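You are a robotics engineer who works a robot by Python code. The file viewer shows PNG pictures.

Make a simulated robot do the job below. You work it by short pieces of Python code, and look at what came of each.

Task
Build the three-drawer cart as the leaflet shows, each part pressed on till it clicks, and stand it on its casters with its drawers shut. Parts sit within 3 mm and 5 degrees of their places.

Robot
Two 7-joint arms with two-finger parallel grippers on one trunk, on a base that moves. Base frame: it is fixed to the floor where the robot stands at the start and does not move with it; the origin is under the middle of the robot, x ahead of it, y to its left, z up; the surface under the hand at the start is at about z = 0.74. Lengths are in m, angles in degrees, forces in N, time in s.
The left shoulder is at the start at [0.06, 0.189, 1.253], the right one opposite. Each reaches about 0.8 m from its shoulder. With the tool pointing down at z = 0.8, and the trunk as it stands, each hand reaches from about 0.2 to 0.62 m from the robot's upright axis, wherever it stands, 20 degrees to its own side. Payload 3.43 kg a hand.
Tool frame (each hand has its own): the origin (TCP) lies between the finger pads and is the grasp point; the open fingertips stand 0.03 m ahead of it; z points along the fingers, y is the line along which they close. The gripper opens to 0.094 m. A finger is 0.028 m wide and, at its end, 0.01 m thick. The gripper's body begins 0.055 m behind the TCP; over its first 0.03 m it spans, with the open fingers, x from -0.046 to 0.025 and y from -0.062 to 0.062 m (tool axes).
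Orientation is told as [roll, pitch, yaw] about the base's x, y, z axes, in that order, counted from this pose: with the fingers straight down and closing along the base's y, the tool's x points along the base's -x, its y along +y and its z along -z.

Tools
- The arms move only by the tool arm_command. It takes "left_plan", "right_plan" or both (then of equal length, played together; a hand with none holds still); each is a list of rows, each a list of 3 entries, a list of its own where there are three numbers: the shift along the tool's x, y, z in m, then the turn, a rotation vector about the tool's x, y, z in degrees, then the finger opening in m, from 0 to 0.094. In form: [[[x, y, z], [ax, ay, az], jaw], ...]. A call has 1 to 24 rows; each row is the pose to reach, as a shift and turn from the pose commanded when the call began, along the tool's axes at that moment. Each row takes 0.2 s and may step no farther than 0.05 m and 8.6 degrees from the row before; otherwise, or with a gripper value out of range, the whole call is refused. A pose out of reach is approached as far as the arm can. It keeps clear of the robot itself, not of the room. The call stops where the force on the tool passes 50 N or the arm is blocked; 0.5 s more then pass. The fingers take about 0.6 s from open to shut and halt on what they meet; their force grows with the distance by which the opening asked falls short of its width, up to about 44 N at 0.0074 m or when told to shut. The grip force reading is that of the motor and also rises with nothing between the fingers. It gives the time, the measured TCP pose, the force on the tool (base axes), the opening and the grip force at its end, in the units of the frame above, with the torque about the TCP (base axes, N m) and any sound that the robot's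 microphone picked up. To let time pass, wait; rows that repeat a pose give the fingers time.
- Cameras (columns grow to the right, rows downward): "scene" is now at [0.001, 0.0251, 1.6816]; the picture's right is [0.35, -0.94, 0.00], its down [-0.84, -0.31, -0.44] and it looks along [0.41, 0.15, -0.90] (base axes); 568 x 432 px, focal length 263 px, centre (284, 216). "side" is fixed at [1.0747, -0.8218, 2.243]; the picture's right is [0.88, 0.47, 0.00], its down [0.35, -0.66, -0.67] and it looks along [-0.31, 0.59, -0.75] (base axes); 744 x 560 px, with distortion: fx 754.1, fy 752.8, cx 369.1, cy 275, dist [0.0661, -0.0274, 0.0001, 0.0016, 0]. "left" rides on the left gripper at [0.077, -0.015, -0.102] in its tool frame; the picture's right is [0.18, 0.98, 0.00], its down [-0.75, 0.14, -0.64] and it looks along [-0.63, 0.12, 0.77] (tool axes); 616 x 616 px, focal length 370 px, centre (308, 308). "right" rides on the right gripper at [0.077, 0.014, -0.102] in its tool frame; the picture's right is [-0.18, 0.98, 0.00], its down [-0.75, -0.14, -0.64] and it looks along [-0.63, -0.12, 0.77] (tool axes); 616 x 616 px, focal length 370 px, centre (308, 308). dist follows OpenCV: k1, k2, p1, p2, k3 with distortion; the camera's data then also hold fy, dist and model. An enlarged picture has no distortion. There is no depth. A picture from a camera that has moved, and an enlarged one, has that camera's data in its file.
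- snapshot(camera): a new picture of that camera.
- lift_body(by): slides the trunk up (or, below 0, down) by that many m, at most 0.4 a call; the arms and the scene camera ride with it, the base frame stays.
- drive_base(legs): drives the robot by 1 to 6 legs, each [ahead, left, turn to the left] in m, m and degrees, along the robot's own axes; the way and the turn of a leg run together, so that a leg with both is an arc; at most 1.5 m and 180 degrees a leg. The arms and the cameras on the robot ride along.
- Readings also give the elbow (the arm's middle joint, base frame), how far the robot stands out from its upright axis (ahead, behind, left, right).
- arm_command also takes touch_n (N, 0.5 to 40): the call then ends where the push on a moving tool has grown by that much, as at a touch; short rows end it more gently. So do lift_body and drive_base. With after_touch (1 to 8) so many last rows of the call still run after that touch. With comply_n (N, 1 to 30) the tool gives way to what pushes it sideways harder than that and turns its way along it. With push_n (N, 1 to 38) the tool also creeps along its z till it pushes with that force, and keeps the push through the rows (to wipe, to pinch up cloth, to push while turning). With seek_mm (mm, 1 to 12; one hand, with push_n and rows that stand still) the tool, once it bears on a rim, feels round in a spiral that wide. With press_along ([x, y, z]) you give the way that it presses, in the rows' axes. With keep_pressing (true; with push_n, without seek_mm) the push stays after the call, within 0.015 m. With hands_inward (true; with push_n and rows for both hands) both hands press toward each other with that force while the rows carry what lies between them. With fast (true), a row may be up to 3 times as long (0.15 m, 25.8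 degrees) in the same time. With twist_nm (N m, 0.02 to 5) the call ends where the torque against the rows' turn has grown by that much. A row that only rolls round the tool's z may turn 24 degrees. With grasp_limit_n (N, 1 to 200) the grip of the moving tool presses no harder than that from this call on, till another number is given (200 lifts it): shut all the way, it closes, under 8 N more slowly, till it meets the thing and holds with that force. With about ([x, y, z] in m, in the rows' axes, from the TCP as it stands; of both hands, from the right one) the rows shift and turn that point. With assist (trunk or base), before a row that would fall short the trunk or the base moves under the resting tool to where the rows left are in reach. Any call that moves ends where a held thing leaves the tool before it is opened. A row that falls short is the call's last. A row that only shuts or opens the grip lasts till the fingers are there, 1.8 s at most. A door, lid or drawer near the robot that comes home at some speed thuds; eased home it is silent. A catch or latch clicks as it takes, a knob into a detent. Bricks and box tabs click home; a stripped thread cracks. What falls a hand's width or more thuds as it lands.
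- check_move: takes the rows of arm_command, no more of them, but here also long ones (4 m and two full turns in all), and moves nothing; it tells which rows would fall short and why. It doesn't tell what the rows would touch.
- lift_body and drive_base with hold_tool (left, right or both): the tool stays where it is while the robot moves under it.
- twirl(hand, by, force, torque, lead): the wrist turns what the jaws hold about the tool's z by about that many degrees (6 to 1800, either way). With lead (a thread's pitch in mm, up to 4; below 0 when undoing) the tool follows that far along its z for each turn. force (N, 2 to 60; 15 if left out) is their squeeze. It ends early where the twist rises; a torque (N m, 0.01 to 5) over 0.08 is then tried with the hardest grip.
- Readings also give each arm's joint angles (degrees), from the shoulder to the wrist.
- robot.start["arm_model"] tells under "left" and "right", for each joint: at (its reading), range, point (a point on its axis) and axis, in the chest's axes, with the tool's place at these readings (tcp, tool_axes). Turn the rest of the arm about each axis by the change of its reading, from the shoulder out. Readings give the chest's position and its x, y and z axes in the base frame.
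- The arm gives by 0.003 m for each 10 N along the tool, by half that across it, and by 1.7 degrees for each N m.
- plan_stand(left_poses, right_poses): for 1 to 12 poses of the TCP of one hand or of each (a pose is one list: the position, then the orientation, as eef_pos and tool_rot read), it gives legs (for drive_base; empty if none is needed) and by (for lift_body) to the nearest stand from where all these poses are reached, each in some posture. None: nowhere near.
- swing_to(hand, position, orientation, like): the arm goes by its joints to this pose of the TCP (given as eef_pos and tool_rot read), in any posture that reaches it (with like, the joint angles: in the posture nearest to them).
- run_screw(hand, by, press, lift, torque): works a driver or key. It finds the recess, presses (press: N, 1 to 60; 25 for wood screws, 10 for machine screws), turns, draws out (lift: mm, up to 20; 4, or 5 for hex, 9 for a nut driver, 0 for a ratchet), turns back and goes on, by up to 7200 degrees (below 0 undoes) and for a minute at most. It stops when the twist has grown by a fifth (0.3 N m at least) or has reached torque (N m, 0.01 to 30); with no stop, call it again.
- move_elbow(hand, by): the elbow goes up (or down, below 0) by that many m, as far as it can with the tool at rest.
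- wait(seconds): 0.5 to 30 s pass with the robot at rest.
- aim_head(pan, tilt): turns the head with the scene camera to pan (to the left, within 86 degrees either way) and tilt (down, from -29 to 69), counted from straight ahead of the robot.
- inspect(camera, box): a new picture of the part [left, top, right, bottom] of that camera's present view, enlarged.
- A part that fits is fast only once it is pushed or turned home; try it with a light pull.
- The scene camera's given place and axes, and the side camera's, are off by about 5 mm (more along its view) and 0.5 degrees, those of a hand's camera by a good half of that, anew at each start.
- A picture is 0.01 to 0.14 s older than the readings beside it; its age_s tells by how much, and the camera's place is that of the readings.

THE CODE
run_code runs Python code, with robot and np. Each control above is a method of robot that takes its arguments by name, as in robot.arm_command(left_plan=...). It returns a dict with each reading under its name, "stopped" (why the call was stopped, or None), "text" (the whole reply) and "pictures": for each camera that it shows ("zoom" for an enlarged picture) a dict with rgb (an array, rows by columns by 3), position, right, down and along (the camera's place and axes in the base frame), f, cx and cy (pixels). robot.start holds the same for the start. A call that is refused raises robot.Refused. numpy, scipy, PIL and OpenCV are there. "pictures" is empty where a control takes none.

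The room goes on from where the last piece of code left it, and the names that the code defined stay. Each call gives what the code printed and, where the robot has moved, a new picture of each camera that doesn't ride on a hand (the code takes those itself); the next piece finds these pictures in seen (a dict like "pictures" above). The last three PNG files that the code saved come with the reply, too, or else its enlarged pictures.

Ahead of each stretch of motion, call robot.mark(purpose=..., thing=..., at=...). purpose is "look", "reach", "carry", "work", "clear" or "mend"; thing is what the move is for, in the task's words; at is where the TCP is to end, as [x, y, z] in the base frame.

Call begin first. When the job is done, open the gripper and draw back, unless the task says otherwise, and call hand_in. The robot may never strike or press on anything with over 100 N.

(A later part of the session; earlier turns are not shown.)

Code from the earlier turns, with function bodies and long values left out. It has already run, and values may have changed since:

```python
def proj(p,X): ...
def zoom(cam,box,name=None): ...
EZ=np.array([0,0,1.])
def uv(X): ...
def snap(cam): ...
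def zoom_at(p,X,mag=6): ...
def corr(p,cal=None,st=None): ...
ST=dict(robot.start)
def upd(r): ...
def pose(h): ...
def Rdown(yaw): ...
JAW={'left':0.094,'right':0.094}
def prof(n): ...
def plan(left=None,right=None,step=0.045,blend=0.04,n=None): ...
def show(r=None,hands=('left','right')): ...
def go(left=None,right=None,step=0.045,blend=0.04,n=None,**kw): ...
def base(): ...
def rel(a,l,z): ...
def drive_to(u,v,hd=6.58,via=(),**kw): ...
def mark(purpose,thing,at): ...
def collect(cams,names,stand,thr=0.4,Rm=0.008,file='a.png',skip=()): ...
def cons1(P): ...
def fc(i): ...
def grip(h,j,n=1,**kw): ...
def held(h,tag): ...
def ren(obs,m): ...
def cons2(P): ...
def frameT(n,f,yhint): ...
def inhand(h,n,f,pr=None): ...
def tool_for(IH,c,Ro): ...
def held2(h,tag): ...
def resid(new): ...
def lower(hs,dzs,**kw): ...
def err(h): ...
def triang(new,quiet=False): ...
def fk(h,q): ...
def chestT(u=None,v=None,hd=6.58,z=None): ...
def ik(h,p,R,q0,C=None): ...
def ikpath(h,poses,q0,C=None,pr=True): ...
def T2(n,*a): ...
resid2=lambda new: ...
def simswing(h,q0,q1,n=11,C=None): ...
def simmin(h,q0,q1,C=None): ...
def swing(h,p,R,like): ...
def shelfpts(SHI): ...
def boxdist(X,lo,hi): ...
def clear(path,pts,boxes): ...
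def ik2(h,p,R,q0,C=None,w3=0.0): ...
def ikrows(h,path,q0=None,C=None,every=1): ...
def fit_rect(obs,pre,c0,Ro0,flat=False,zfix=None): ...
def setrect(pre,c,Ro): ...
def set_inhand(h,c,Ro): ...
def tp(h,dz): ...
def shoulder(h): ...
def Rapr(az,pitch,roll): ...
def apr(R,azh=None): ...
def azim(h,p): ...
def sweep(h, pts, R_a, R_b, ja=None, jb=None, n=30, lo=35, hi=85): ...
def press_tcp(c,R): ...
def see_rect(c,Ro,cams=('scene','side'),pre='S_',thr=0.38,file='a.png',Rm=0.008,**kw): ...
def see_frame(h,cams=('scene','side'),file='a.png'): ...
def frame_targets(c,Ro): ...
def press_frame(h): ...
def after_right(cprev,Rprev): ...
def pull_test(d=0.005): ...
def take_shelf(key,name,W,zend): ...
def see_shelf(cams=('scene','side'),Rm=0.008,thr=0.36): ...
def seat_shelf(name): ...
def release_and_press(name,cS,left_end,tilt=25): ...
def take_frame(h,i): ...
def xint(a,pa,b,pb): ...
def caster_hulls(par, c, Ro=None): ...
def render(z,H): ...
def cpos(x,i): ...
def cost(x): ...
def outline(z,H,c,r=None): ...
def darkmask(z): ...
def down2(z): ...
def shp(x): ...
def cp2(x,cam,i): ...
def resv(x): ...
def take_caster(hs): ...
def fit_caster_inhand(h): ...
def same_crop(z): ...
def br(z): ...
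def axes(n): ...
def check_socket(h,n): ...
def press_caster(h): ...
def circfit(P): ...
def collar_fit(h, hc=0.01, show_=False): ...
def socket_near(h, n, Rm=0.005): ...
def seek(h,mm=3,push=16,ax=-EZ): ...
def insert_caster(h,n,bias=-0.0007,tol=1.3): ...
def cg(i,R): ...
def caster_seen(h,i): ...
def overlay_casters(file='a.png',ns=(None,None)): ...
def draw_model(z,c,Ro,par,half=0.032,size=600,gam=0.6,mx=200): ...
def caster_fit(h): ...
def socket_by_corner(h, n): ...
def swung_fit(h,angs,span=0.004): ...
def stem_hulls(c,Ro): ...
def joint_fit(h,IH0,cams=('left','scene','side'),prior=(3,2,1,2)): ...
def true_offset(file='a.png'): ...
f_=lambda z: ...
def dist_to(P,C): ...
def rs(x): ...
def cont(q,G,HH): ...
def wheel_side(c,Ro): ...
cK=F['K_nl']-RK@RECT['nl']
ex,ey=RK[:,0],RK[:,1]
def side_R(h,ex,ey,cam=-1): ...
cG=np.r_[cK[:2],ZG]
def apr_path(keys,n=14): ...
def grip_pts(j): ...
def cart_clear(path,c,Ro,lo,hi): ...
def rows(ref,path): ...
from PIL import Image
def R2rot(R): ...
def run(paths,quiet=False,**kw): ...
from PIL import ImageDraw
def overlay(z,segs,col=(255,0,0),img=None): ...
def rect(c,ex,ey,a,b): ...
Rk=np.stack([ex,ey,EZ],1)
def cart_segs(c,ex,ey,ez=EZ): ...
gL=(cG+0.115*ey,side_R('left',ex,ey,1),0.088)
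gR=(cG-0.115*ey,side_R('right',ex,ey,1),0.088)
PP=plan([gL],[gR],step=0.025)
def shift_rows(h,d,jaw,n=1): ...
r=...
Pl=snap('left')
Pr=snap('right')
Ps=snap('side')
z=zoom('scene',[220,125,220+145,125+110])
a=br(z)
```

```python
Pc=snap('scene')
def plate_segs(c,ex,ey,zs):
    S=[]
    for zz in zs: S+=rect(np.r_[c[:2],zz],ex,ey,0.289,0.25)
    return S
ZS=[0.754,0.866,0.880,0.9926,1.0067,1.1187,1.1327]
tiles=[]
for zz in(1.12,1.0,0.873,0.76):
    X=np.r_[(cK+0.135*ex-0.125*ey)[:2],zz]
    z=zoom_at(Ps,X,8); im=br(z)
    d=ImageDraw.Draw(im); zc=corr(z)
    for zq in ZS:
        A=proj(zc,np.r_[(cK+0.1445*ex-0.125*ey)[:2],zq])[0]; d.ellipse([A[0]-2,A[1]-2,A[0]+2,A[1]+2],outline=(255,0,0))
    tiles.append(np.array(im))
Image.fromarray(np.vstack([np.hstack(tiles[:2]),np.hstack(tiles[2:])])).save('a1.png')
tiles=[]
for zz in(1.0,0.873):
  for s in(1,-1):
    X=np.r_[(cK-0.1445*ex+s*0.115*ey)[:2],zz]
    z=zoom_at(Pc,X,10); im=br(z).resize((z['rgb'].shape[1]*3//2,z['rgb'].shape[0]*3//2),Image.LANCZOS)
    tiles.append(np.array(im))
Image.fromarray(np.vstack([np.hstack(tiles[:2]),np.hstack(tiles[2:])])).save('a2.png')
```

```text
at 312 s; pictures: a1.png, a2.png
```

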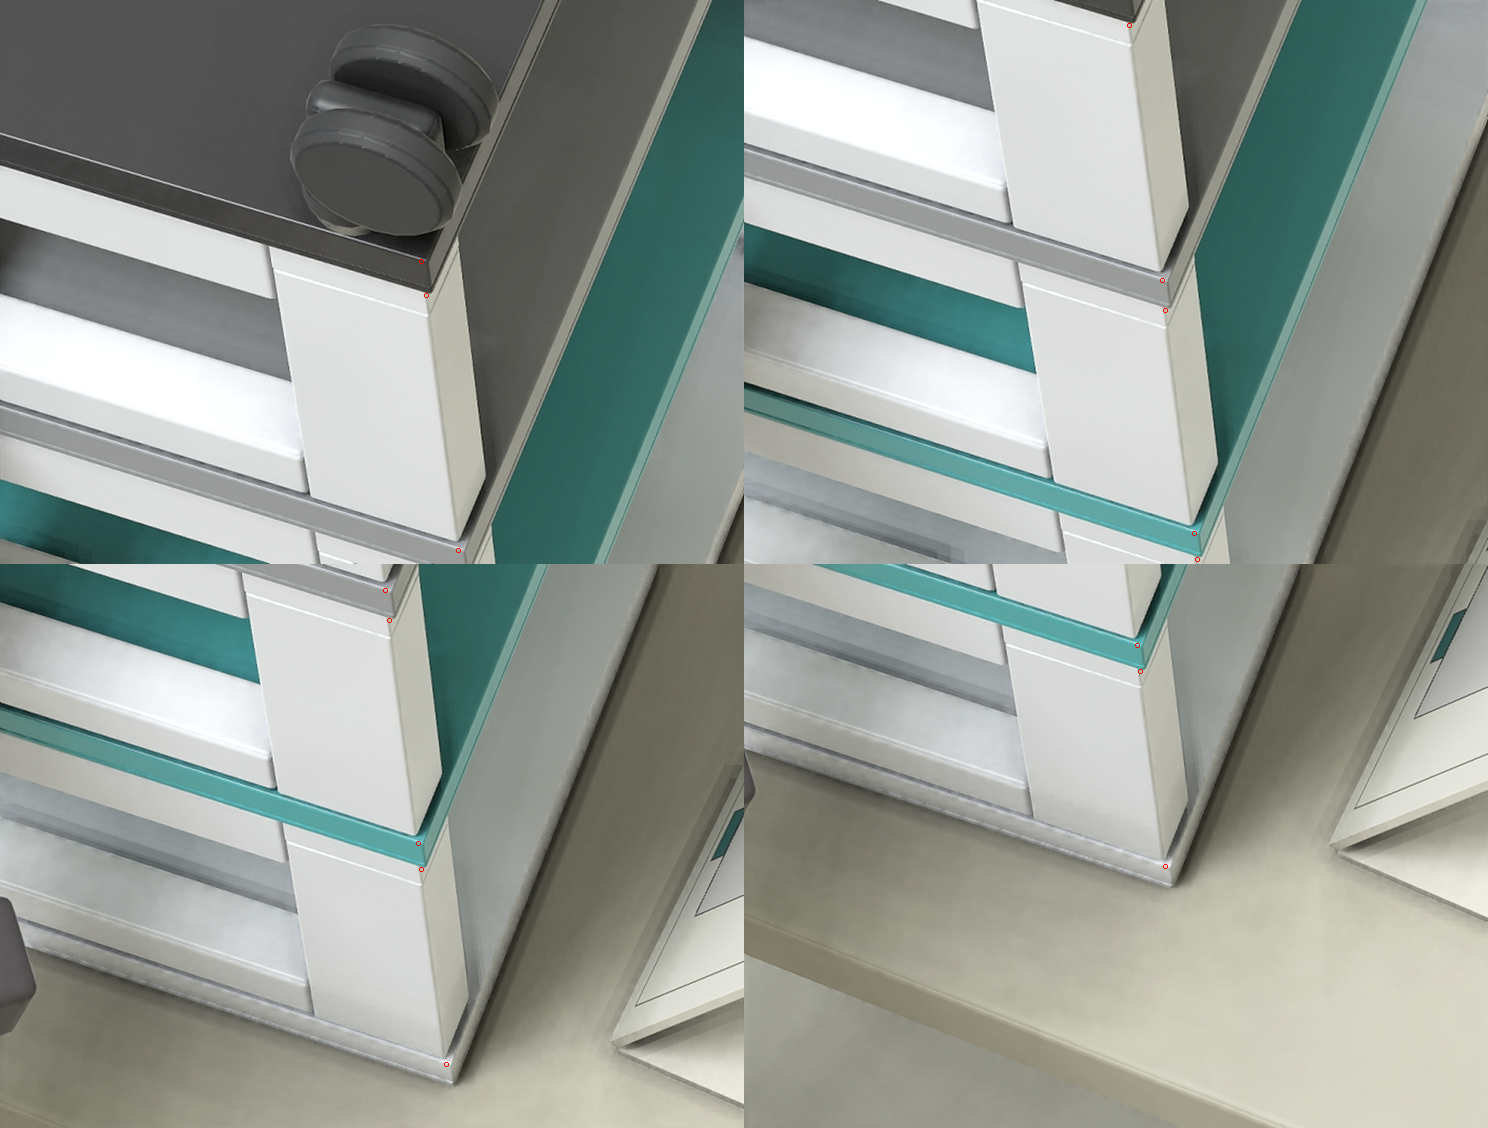

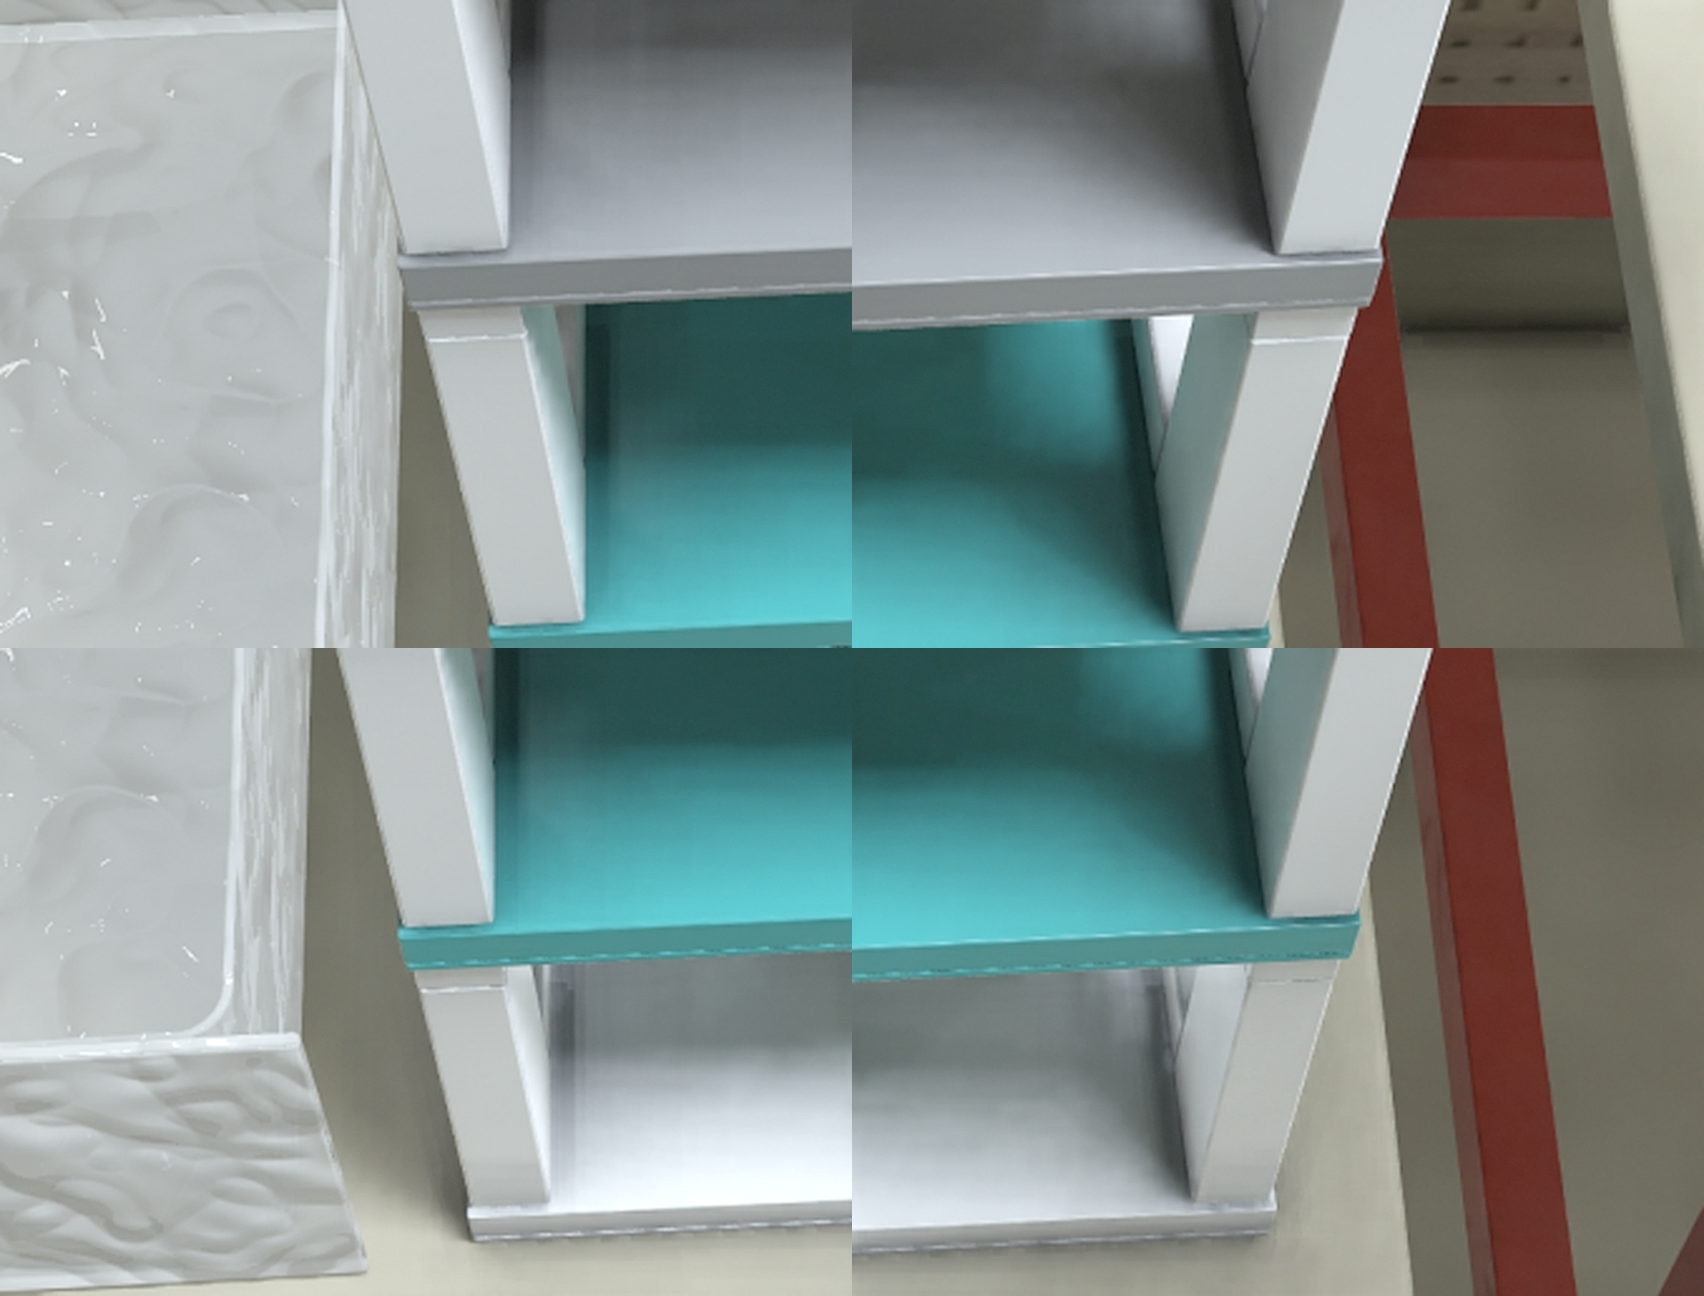

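```python
mark('mend','side frames',pose('left')[0]-0.004*EZ)
rl=shift_rows('left',-0.0045*EZ,0.0,4); rr=shift_rows('right',-0.0045*EZ,0.0,4)
z0=[[0,0,0],[0,0,0],0.0]
r=upd(robot.arm_command(left_plan=[z0]+rl+[rl[-1]]*2,right_plan=[z0]+rr+[rr[-1]]*2,grasp_limit_n=14,touch_n=30))
show(r)
```

```text
L uv [ 0.4809 -0.143   0.9947] rot [  90.1    0.3 -170.9] F [-0.3, 1.8, 10.9] T [0.1, 0.12, 0.01] w 0.0621 g 15.6 q [ 15.  58.  36.  45. -99. -98. -49.]
R uv [ 0.4908 -0.3717  0.9953] rot [ -89.8    0.2 -170.7] F [1.6, 0.4, 11.5] T [-0.07, 0.3, -0.01] w 0.0621 g 15.4 q [  15.   66.   30.   34. -102. -103.  -42.]
  t 313.8 stopped: None | left joints allow a turn about the tool's z of: [130.0, -220.0] | right joints allow a turn about the tool's z of: [220.0, -140.0] | stops so far: 1, the hardest at 54 N
at 314 s; pictures: scene, side
```

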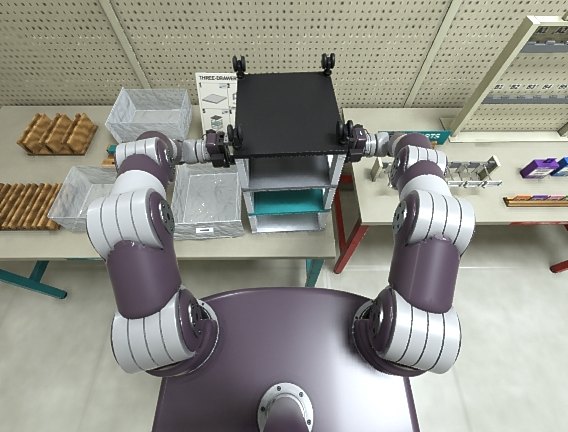

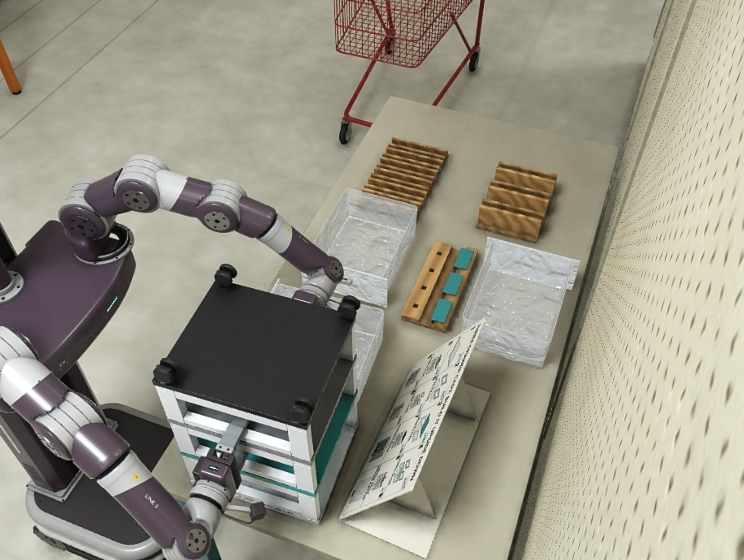

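```python
rl=shift_rows('left',-0.0045*EZ,0.0,3); rr=shift_rows('right',-0.0045*EZ,0.0,3)
r=upd(robot.arm_command(left_plan=rl+[rl[-1]]*2,right_plan=rr+[rr[-1]]*2,touch_n=25))
show(r)
```

```text
L uv [ 0.4809 -0.143   0.9946] rot [  90.3    0.5 -170.9] F [4.2, 1.9, 22.7] T [0.07, 0.35, -0.05] w 0.0621 g 16.1 q [ 15.  58.  35.  44. -99. -98. -49.]
R uv [ 0.4908 -0.3717  0.9952] rot [ -90.     0.4 -170.8] F [1.2, -1.6, 22.8] T [-0.12, 0.31, 0.07] w 0.0621 g 15.6 q [  15.   67.   30.   33. -102. -103.  -42.]
  t 317.1 stopped: None | left joints allow a turn about the tool's z of: [130.0, -220.0] | right joints allow a turn about the tool's z of: [220.0, -140.0] | stops so far: 1, the hardest at 54 N
at 317 s; pictures: scene, side
```

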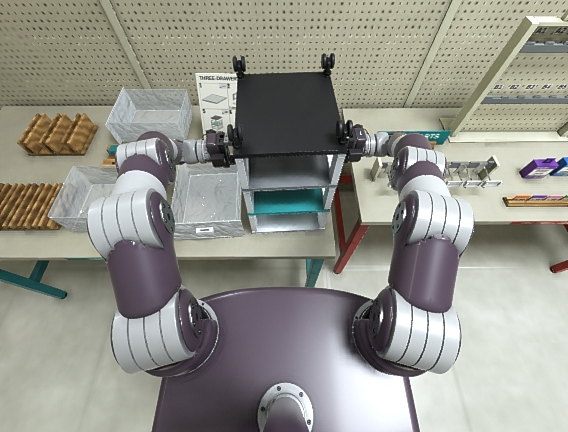

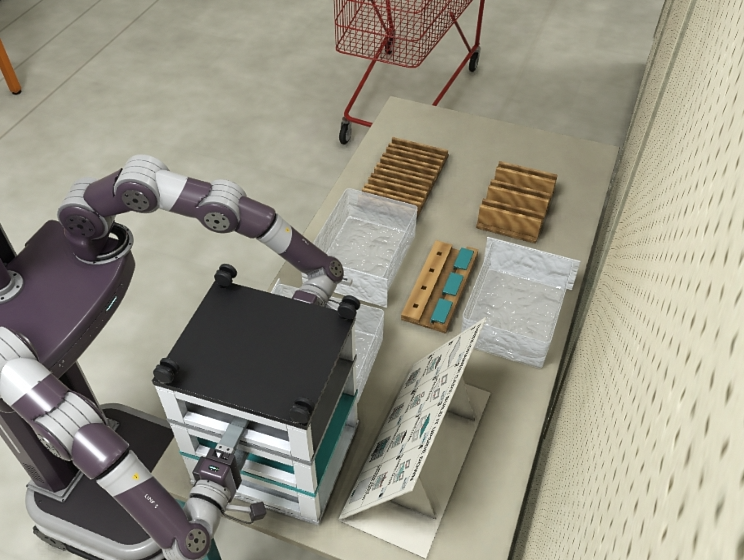

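```python
mark('mend','side frames',pose('left')[0]+0.005*EZ)
rl=shift_rows('left',0.0155*EZ,0.0,5); rr=shift_rows('right',0.0155*EZ,0.0,5)
r=upd(robot.arm_command(left_plan=rl+[rl[-1]]*2,right_plan=rr+[rr[-1]]*2))
show(r); print(ST['left_mean force'],ST['right_mean force'])
def joints_pics():
    Ps=snap('side'); Pc=snap('scene')
    tiles=[]
    for zz in(1.06,0.84):
        X=np.r_[(cK+0.135*ex-0.125*ey)[:2],zz]
        z=zoom_at(Ps,X,6); im=br(z)
        d=ImageDraw.Draw(im); zc=corr(z)
        for zq in ZS:
            A=proj(zc,np.r_[(cK+0.1445*ex-0.125*ey)[:2],zq])[0]; d.ellipse([A[0]-2,A[1]-2,A[0]+2,A[1]+2],outline=(255,0,0))
        tiles.append(np.array(im))
    Image.fromarray(np.hstack(tiles)).save('a1.png')
    tiles=[]
    for zz in(1.0,0.873):
      for s in(1,-1):
        X=np.r_[(cK-0.1445*ex+s*0.115*ey)[:2],zz]
        z=zoom_at(Pc,X,10); im=br(z).resize((z['rgb'].shape[1]*3//2,z['rgb'].shape[0]*3//2),Image.LANCZOS)
        tiles.append(np.array(im))
    Image.fromarray(np.vstack([np.hstack(tiles[:2]),np.hstack(tiles[2:])])).save('a2.png')
joints_pics()
```

```text
L uv [ 0.4803 -0.1429  0.9994] rot [  90.4    0.1 -170.9] F [0.5, -0.1, -7.8] T [-0.12, -0.04, 0.08] w 0.0621 g 15.3 q [ 15.  56.  36.  46. -99. -98. -50.]
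R uv [ 0.4909 -0.3731  0.9999] rot [ -89.8    0.1 -170.7] F [0.0, 0.3, -9.5] T [-0.05, 0.0, 0.01] w 0.0621 g 15.9 q [  15.   64.   32.   35. -102. -103.  -42.]
  t 319.1 stopped: None | left joints allow a turn about the tool's z of: [140.0, -220.0] | right joints allow a turn about the tool's z of: [220.0, -140.0] | stops so far: 1, the hardest at 54 N
[0.32, 0.01, -7.31] [0.37, -0.21, -8.29]
at 322 s; pictures: scene, side, a1.png, a2.png
```

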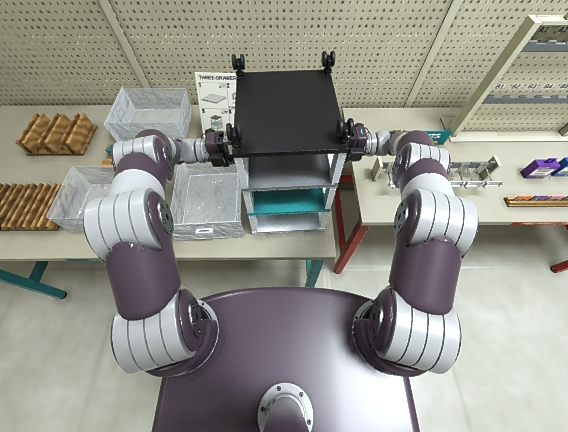

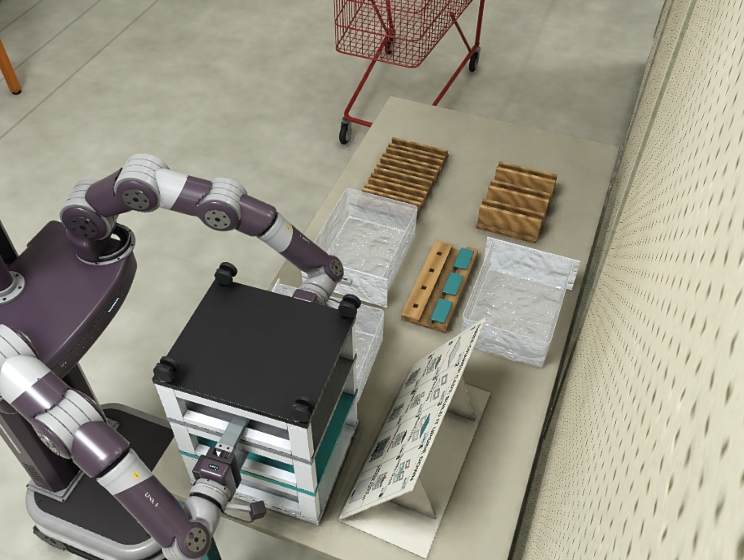

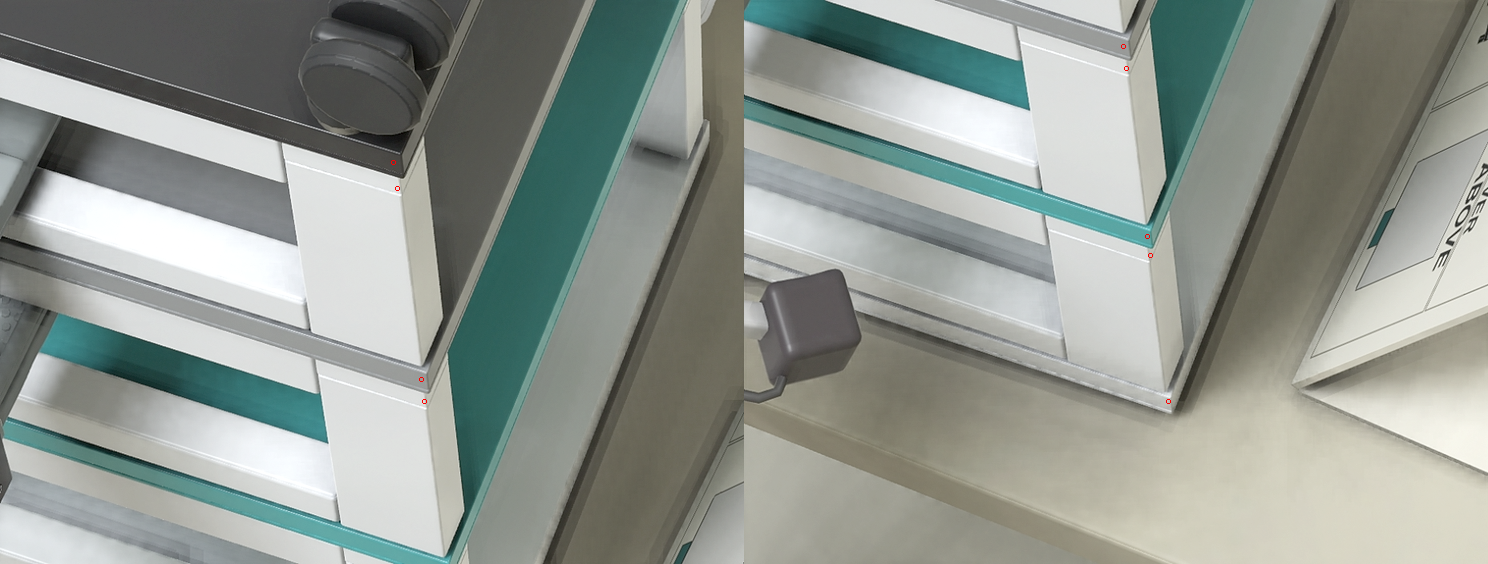

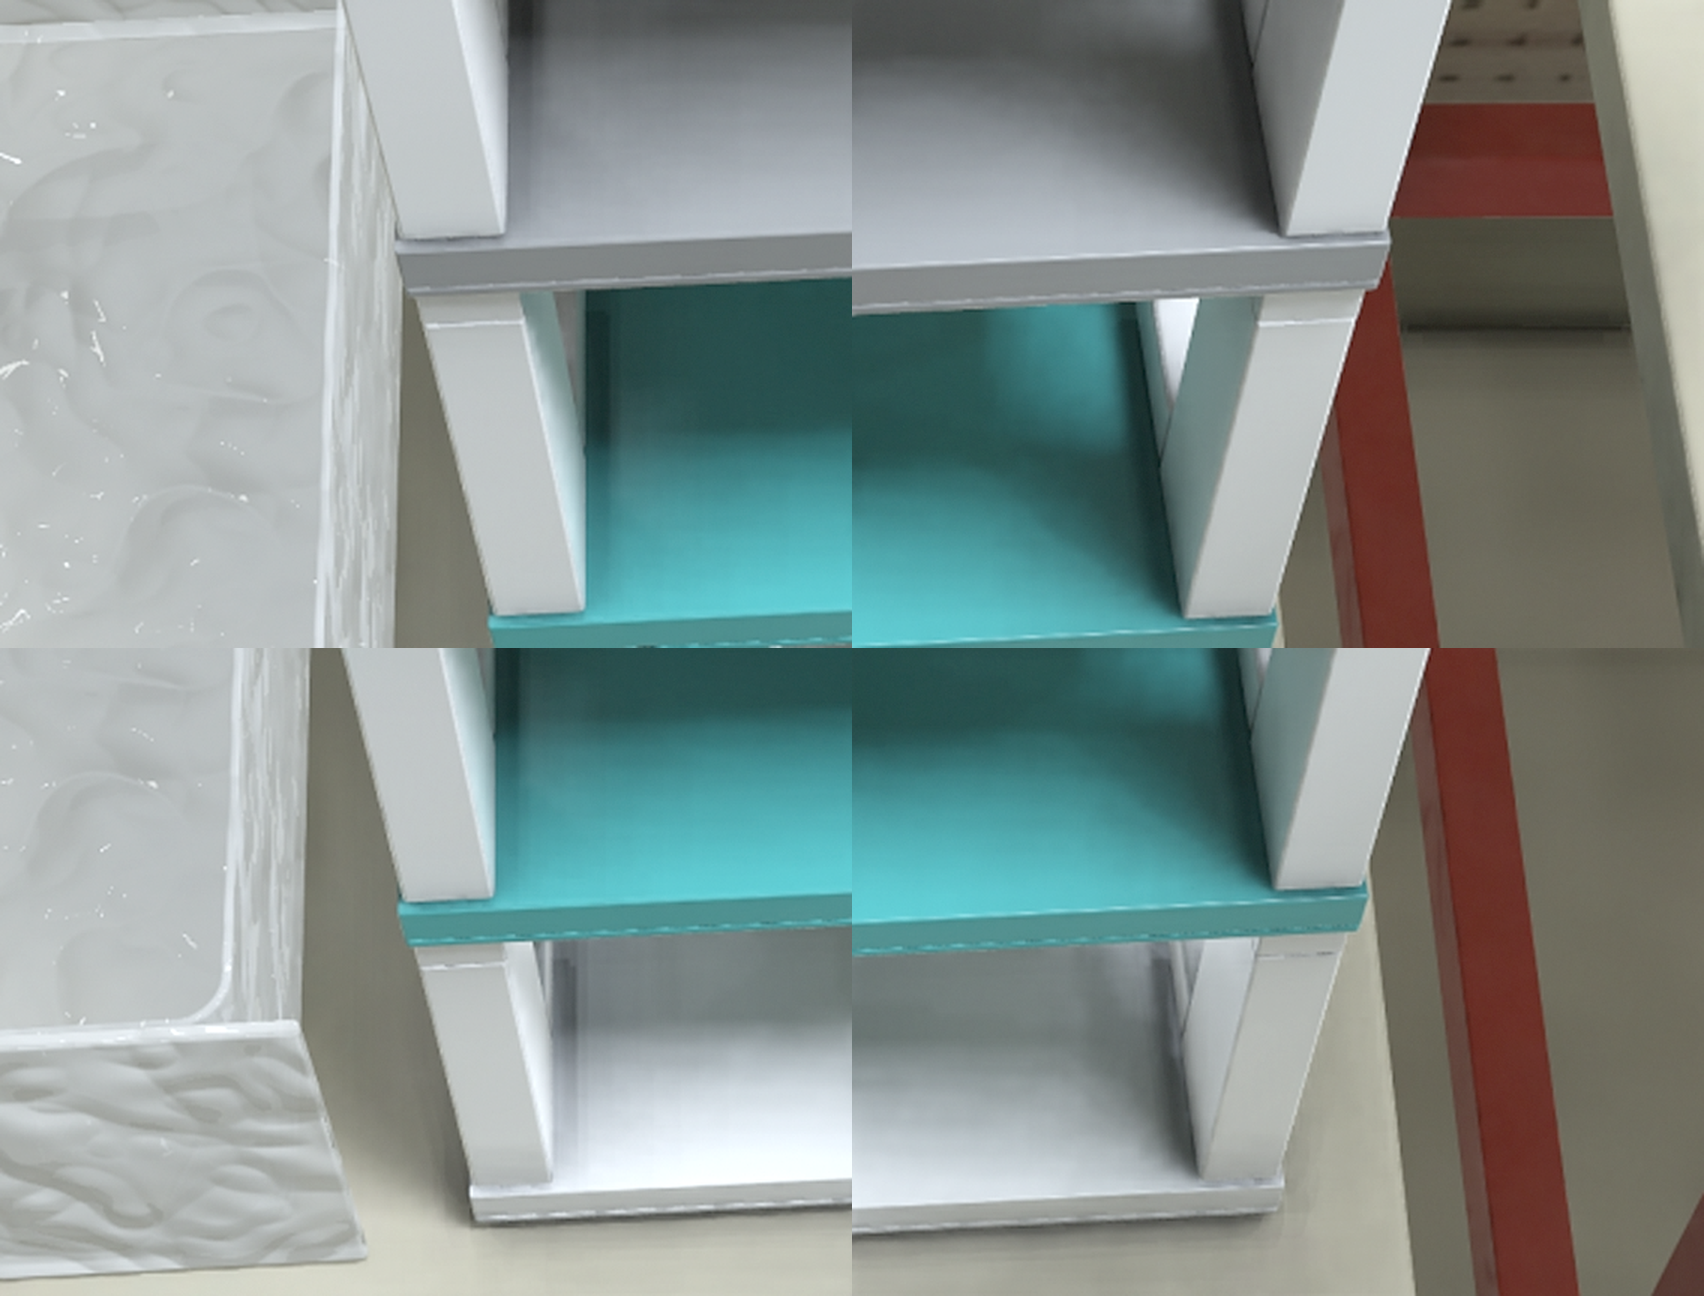

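```python
mark('mend','side frames',cG+0.112*ey-0.06*EZ)
rl=shift_rows('left',-0.0072*EZ,0.0,3); rr=shift_rows('right',-0.0075*EZ,0.0,3)
r=upd(robot.arm_command(left_plan=rl+[rl[-1][:2]+[0.085]],right_plan=rr+[rr[-1][:2]+[0.085]]))
JAW['left']=JAW['right']=0.085; show(r)
cG=(pose('left')[0]+pose('right')[0])/2; print(uv(cG))
SL,SR=side_R('left',ex,ey,1),side_R('right',ex,ey,1)
def lat(s,l,z): return np.r_[(cK+s*l*ey)[:2],z]
wl=[(lat(1,0.170,0.995),SL,0.085),(lat(1,0.170,0.938),SL,0.0)]; wr=[(lat(-1,0.170,0.995),SR,0.085),(lat(-1,0.170,0.938),SR,0.0)]
PP=plan(wl,wr,step=0.022,blend=0.008)
r=robot.check_move(**{h+'_plan':rows(pose(h),PP[h]) for h in PP}); print(len(PP['left']),r['text'])
for w in PP['left']: print(np.round(Rk.T@(w[0]-cK),3),round(w[2],3))
if r['text'].startswith('every row'):
    r=run(PP)
    Pl=snap('left'); Pr=snap('right')
    Image.fromarray(np.hstack([Pl['rgb'],Pr['rgb']])).save('a_hands.png')
```

```text
L uv [ 0.4799 -0.1427  0.9947] rot [  90.1    0.2 -171. ] F [0.3, -1.2, -0.3] T [-0.01, 0.02, 0.01] w 0.0853 g 0.0 q [ 15.  57.  36.  46. -99. -98. -50.]
R uv [ 0.4902 -0.373   0.9963] rot [ -89.9    0.2 -170.6] F [0.5, -0.4, 0.3] T [0.01, 0.01, 0.01] w 0.0852 g 0.2 q [  15.   66.   31.   34. -102. -103.  -42.]
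  t 323.4 stopped: None | left joints allow a turn about the tool's z of: [130.0, -220.0] | right joints allow a turn about the tool's z of: [220.0, -140.0] | stops so far: 1, the hardest at 54 N
[ 0.485  -0.2579  0.9955]
7 every row is in reach
[ 0.001  0.121 -0.138] 0.085
[ 0.     0.142 -0.138] 0.085
[ 0.     0.163 -0.138] 0.085
[ 0.     0.17  -0.153] 0.062
[ 0.     0.17  -0.175] 0.03
[ 0.    0.17 -0.19] 0.007
[ 0.     0.17  -0.195] 0.0
L uv [ 0.4771 -0.0882  0.9392] rot [  90.     0.3 -170.9] F [0.0, -0.1, -0.7] T [-0.01, 0.0, 0.03] w 0.0523 g 0.2 q [  21.   72.   30.   36. -104. -102.  -49.]
R uv [ 0.49   -0.4249  0.9372] rot [ -90.     0.  -170.8] F [0.2, -0.3, 0.3] T [0.01, -0.01, 0.01] w 0.0525 g 0.3 q [  20.   86.   18.   22. -104. -108.  -39.]
  t 326.3 stopped: None | left joints allow a turn about the tool's z of: [130.0, -220.0] | right joints allow a turn about the tool's z of: [210.0, -140.0] | stops so far: 1, the hardest at 54 N
at 327 s; pictures: scene, side, a_hands.png
```

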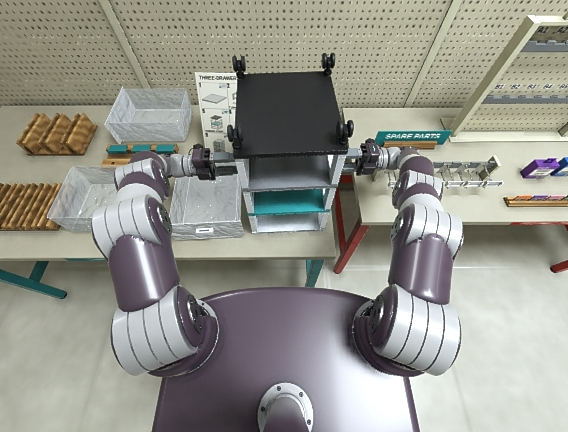

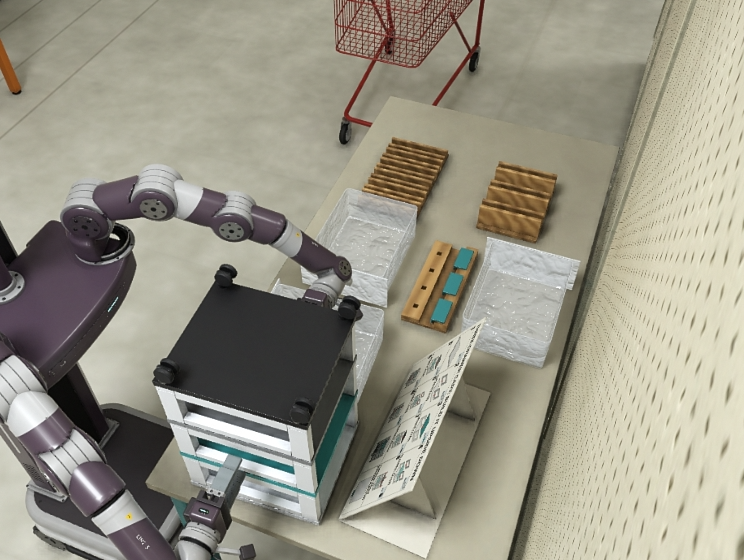

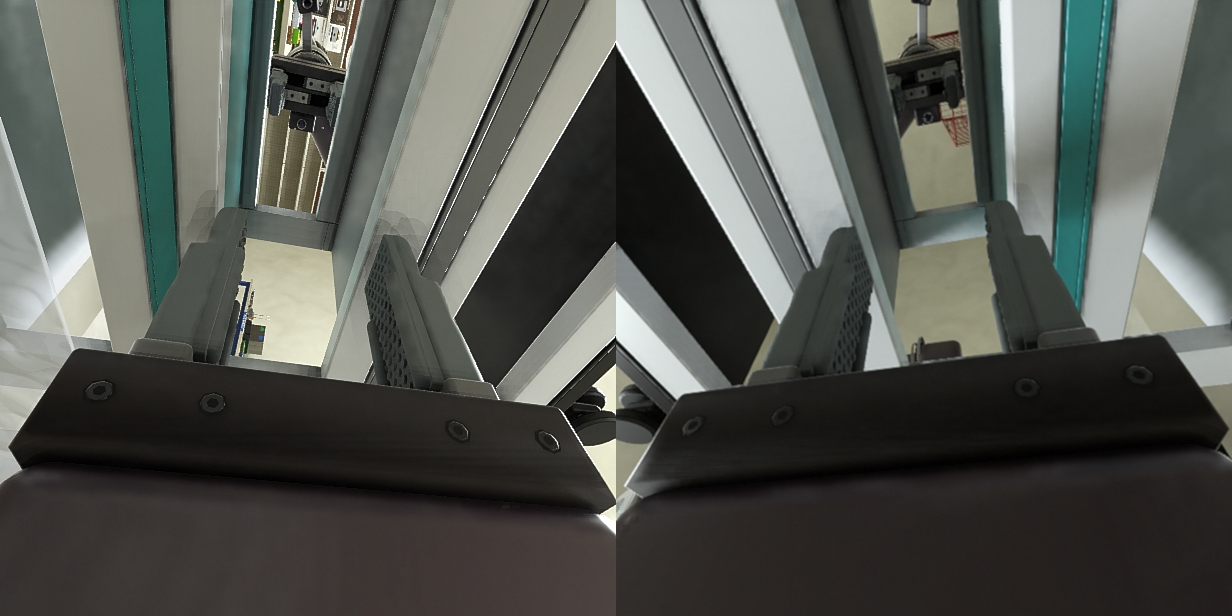

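```python
r=grip(['left','right'],0.0,grasp_limit_n=200)
if max(ST['left_width'],ST['right_width'])<0.01:
    PP=plan([(lat(1,0.113,0.929),SL,0.0)],[(lat(-1,0.113,0.929),SR,0.0)],step=0.025)
    r=run(PP,touch_n=8) if False else run(PP)
    if not r.get('bad'):
        rl=shift_rows('left',-0.022*EZ,0.0,8); rr=shift_rows('right',-0.022*EZ,0.0,8)
        r=upd(robot.arm_command(left_plan=rl,right_plan=rr,touch_n=20)); show(r)
```

```text
L uv [ 0.4783 -0.0877  0.9389] rot [  89.9   -0.2 -171. ] F [-0.6, 0.3, -0.5] T [0.0, 0.04, -0.02] w 0.0 g 33.3 q [  21.   72.   30.   36. -104. -102.  -49.]
R uv [ 0.4902 -0.4244  0.9375] rot [ -90.2   -0.2 -170.8] F [0.0, 0.6, 0.5] T [-0.01, 0.0, -0.03] w 0.0 g 30.4 q [  20.   87.   17.   22. -104. -108.  -38.]
  t 329.1 stopped: None | left joints allow a turn about the tool's z of: [130.0, -220.0] | right joints allow a turn about the tool's z of: [210.0, -140.0] | stops so far: 1, the hardest at 54 N
L uv [ 0.4758 -0.1458  0.9305] rot [  90.1    0.4 -170.5] F [-0.4, -0.5, -0.1] T [-0.01, 0.01, 0.01] w 0.0 g 33.5 q [ 15.  68.  34.  39. -99. -97. -53.]
R uv [ 0.4912 -0.3708  0.9278] rot [ -90.1    0.2 -170.8] F [0.0, 0.5, -0.1] T [0.0, 0.0, 0.0] w 0.0 g 30.7 q [  15.   80.   25.   26. -102. -103.  -43.]
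  t 330.8 stopped: None | left joints allow a turn about the tool's z of: [130.0, -230.0] | right joints allow a turn about the tool's z of: [220.0, -130.0] | stops so far: 1, the hardest at 54 N
L uv [ 0.4769 -0.1441  0.912 ] rot [  90.2    0.5 -170.6] F [-0.3, -0.9, 18.1] T [0.0, 0.27, -0.02] w 0.0 g 32.8 q [ 15.  74.  31.  36. -99. -97. -52.]
R uv [ 0.4902 -0.3718  0.9121] rot [ -90.1    0.5 -170.8] F [1.6, 1.7, 20.6] T [-0.16, 0.24, 0.02] w 0.0 g 30.6 q [  15.   88.   20.   22. -101. -104.  -42.]
  t 332.7 stopped: None | left joints allow a turn about the tool's z of: [130.0, -230.0] | right joints allow a turn about the tool's z of: [220.0, -130.0] | heard: snap, snap | stops so far: 1, the hardest at 54 N
at 333 s; pictures: scene, side
```

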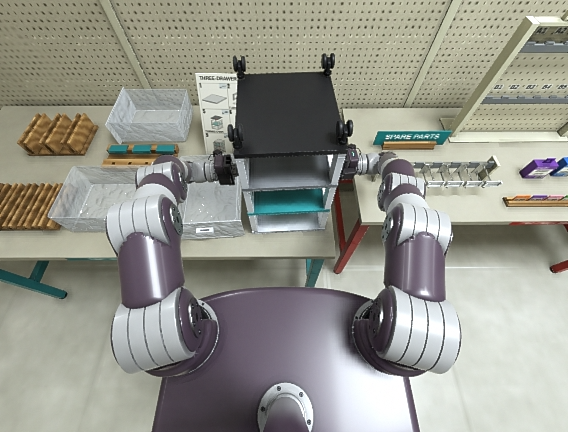

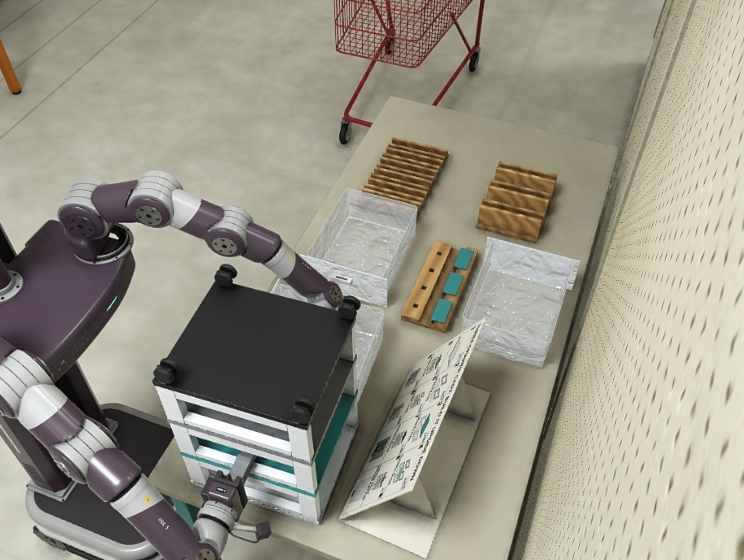

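```python
mark('reach','cart',lat(1,0.115,0.995))
o=0.005
wl=[(lat(1,0.118,0.932+o),SL,0.0),(lat(1,0.172,0.940+o),SL,0.0),(lat(1,0.170,0.995+o),SL,0.086)]
wr=[(lat(-1,0.118,0.932+o),SR,0.0),(lat(-1,0.172,0.940+o),SR,0.0),(lat(-1,0.170,0.995+o),SR,0.086)]
PP=plan(wl,wr,step=0.022,blend=0.008)
r=robot.check_move(**{h+'_plan':rows(pose(h),PP[h]) for h in PP}); print(len(PP['left']),r['text'])
for w in PP['left']: print(np.round(Rk.T@(w[0]-cK),3),round(w[2],3))
if r['text'].startswith('every row'):
    r=run(PP)
    if not r.get('bad') and min(ST['left_width'],ST['right_width'])>0.08:
        r=go([(lat(1,0.115,0.995),SL,0.082)],[(lat(-1,0.115,0.995),SR,0.082)],step=0.025)
        Pl=snap('left'); Pr=snap('right')
        Image.fromarray(np.hstack([Pl['rgb'],Pr['rgb']])).save('a_hands.png')
```

```text
8 every row is in reach
[-0.002  0.114 -0.214] 0.0
[-0.     0.121 -0.197] 0.0
[ 0.     0.142 -0.192] 0.0
[-0.     0.163 -0.189] 0.0
[ 0.     0.172 -0.175] 0.021
[ 0.     0.171 -0.153] 0.055
[ 0.     0.17  -0.138] 0.078
[ 0.     0.17  -0.133] 0.086
L uv [ 0.4805 -0.0872  0.9948] rot [  89.8   -0.3 -171. ] F [0.0, -0.4, -0.4] T [0.0, 0.0, 0.03] w 0.0859 g 0.1 q [  21.   62.   32.   42. -103. -103.  -46.]
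R uv [ 0.4922 -0.4278  0.9946] rot [ -89.7   -0.4 -171.3] F [0.4, -0.3, -0.3] T [0.02, 0.01, 0.01] w 0.0853 g 0.1 q [  20.   72.   25.   30. -104. -108.  -38.]
  t 334.7 stopped: None | left joints allow a turn about the tool's z of: [140.0, -220.0] | right joints allow a turn about the tool's z of: [210.0, -140.0] | stops so far: 1, the hardest at 54 N
L uv [ 0.4787 -0.1426  0.9951] rot [  90.4    0.1 -170.7] F [0.5, -0.1, -0.6] T [-0.01, -0.01, 0.02] w 0.0822 g 0.0 q [ 15.  56.  37.  47. -99. -98. -50.]
R uv [ 0.4891 -0.3725  0.9939] rot [ -89.9    0.1 -170.6] F [0.4, -0.2, -0.2] T [0.0, 0.0, 0.0] w 0.0826 g 0.0 q [  15.   65.   31.   35. -102. -103.  -43.]
  t 335.8 stopped: None | left joints allow a turn about the tool's z of: [130.0, -220.0] | right joints allow a turn about the tool's z of: [220.0, -140.0] | stops so far: 1, the hardest at 54 N
at 336 s; pictures: scene, side, a_hands.png
```

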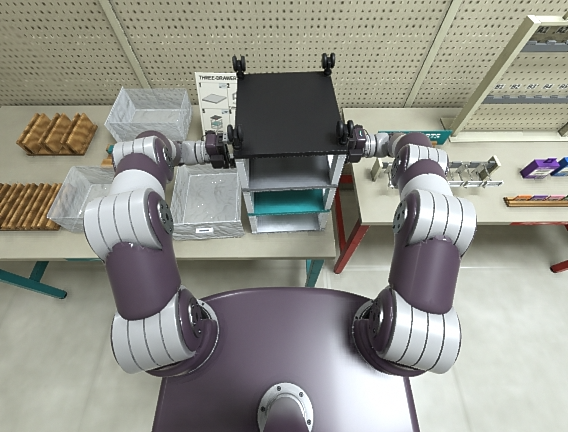

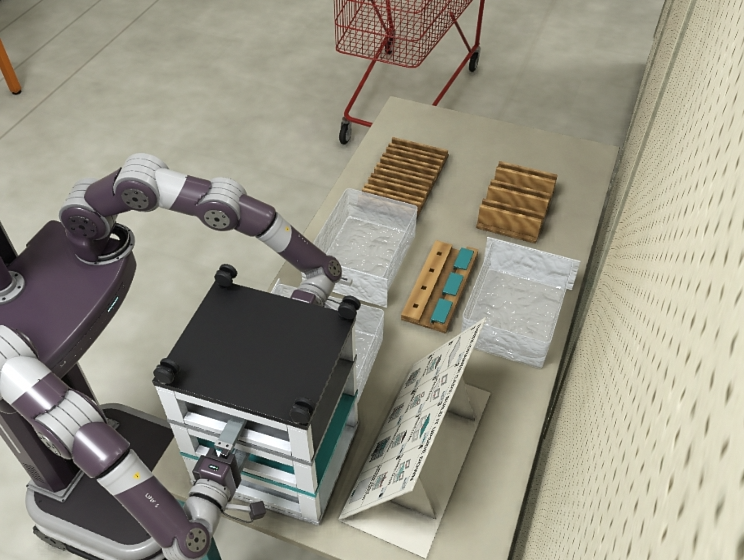

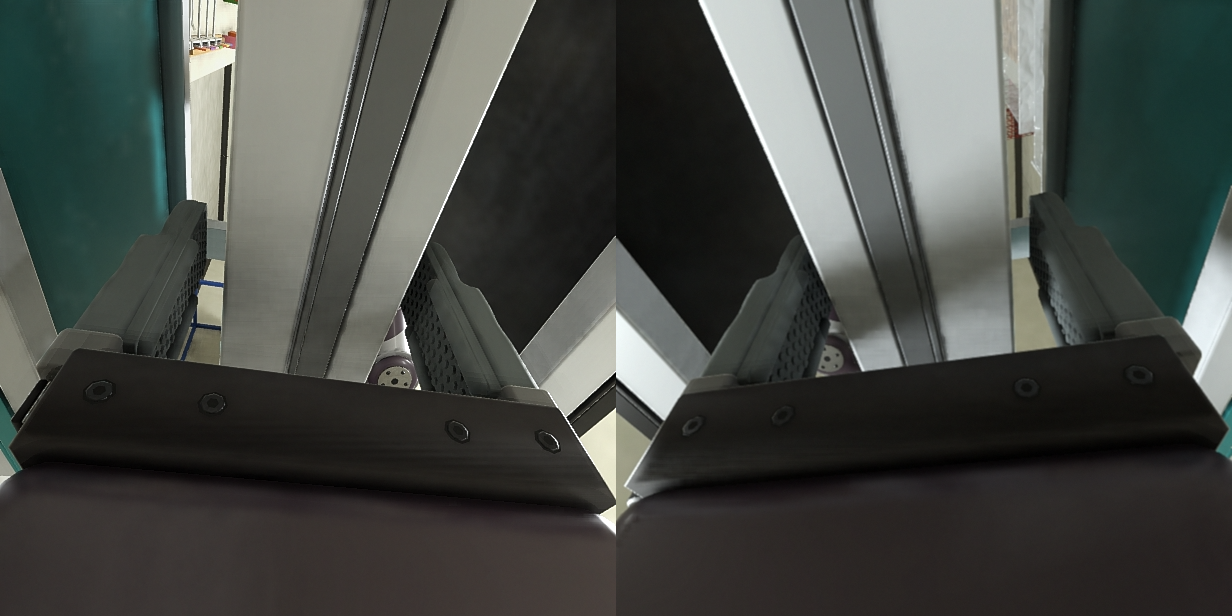

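```python
JG=0.0595
zr=lambda j:[[0,0,0],[0,0,0],j]
pl_=[zr(0.072),zr(0.065),zr(JG),zr(JG)]
r=upd(robot.arm_command(left_plan=pl_,right_plan=pl_,grasp_limit_n=15)); JAW['left']=JAW['right']=JG
show(r)
```

```text
L uv [ 0.477  -0.1419  0.9954] rot [  90.3    0.2 -170.7] F [-1.1, -1.2, -0.5] T [0.02, -0.07, -0.02] w 0.0622 g 11.8 q [ 15.  56.  37.  47. -99. -98. -50.]
R uv [ 0.4885 -0.3698  0.9957] rot [ -89.9    0.2 -170.8] F [3.8, 0.7, 0.5] T [-0.01, -0.01, -0.01] w 0.0621 g 12.5 q [  15.   65.   31.   35. -102. -103.  -43.]
  t 337.8 stopped: None | left joints allow a turn about the tool's z of: [130.0, -220.0] | right joints allow a turn about the tool's z of: [220.0, -140.0] | stops so far: 1, the hardest at 54 N
at 338 s; pictures: scene, side
```

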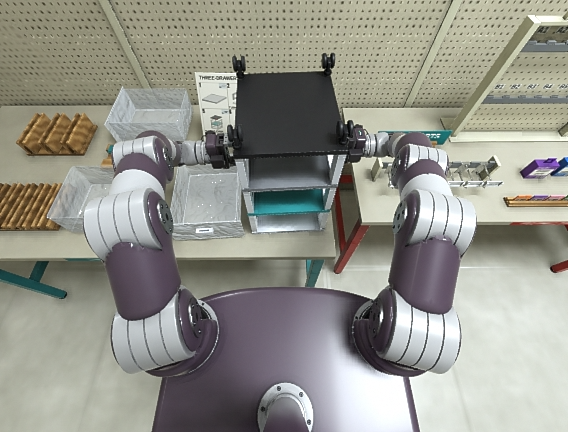

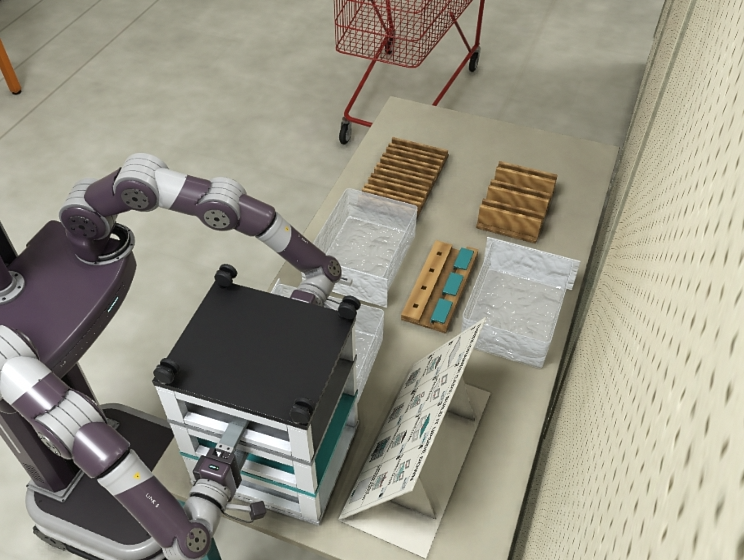

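```python
mark('carry','cart',pose('left')[0]+0.10*EZ)
JG=0.055
rl=shift_rows('left',0.012*EZ,JG,3); rr=shift_rows('right',0.012*EZ,JG,3)
r=upd(robot.arm_command(left_plan=[zr(JG)]+rl,right_plan=[zr(JG)]+rr,grasp_limit_n=14)); JAW['left']=JAW['right']=JG
show(r)
if 'heard' not in r['text'] and not r['stopped']:
    r=upd(robot.lift_body(by=0.09)); show(r)
```

```text
L uv [ 0.4784 -0.1435  1.0058] rot [  90.     0.  -170.5] F [-0.1, 1.3, -8.9] T [0.05, 0.08, 0.01] w 0.0624 g 12.1 q [ 15.  54.  37.  48. -99. -98. -50.]
R uv [ 0.49   -0.3707  1.0059] rot [ -90.2    0.1 -170.7] F [0.5, -2.1, -7.9] T [0.04, 0.03, 0.02] w 0.0624 g 12.1 q [  15.   63.   32.   36. -102. -103.  -42.]
  t 343.9 stopped: None | left joints allow a turn about the tool's z of: [140.0, -220.0] | right joints allow a turn about the tool's z of: [220.0, -140.0] | heard: pop, pop | stops so far: 1, the hardest at 54 N
at 344 s; pictures: scene, side
```

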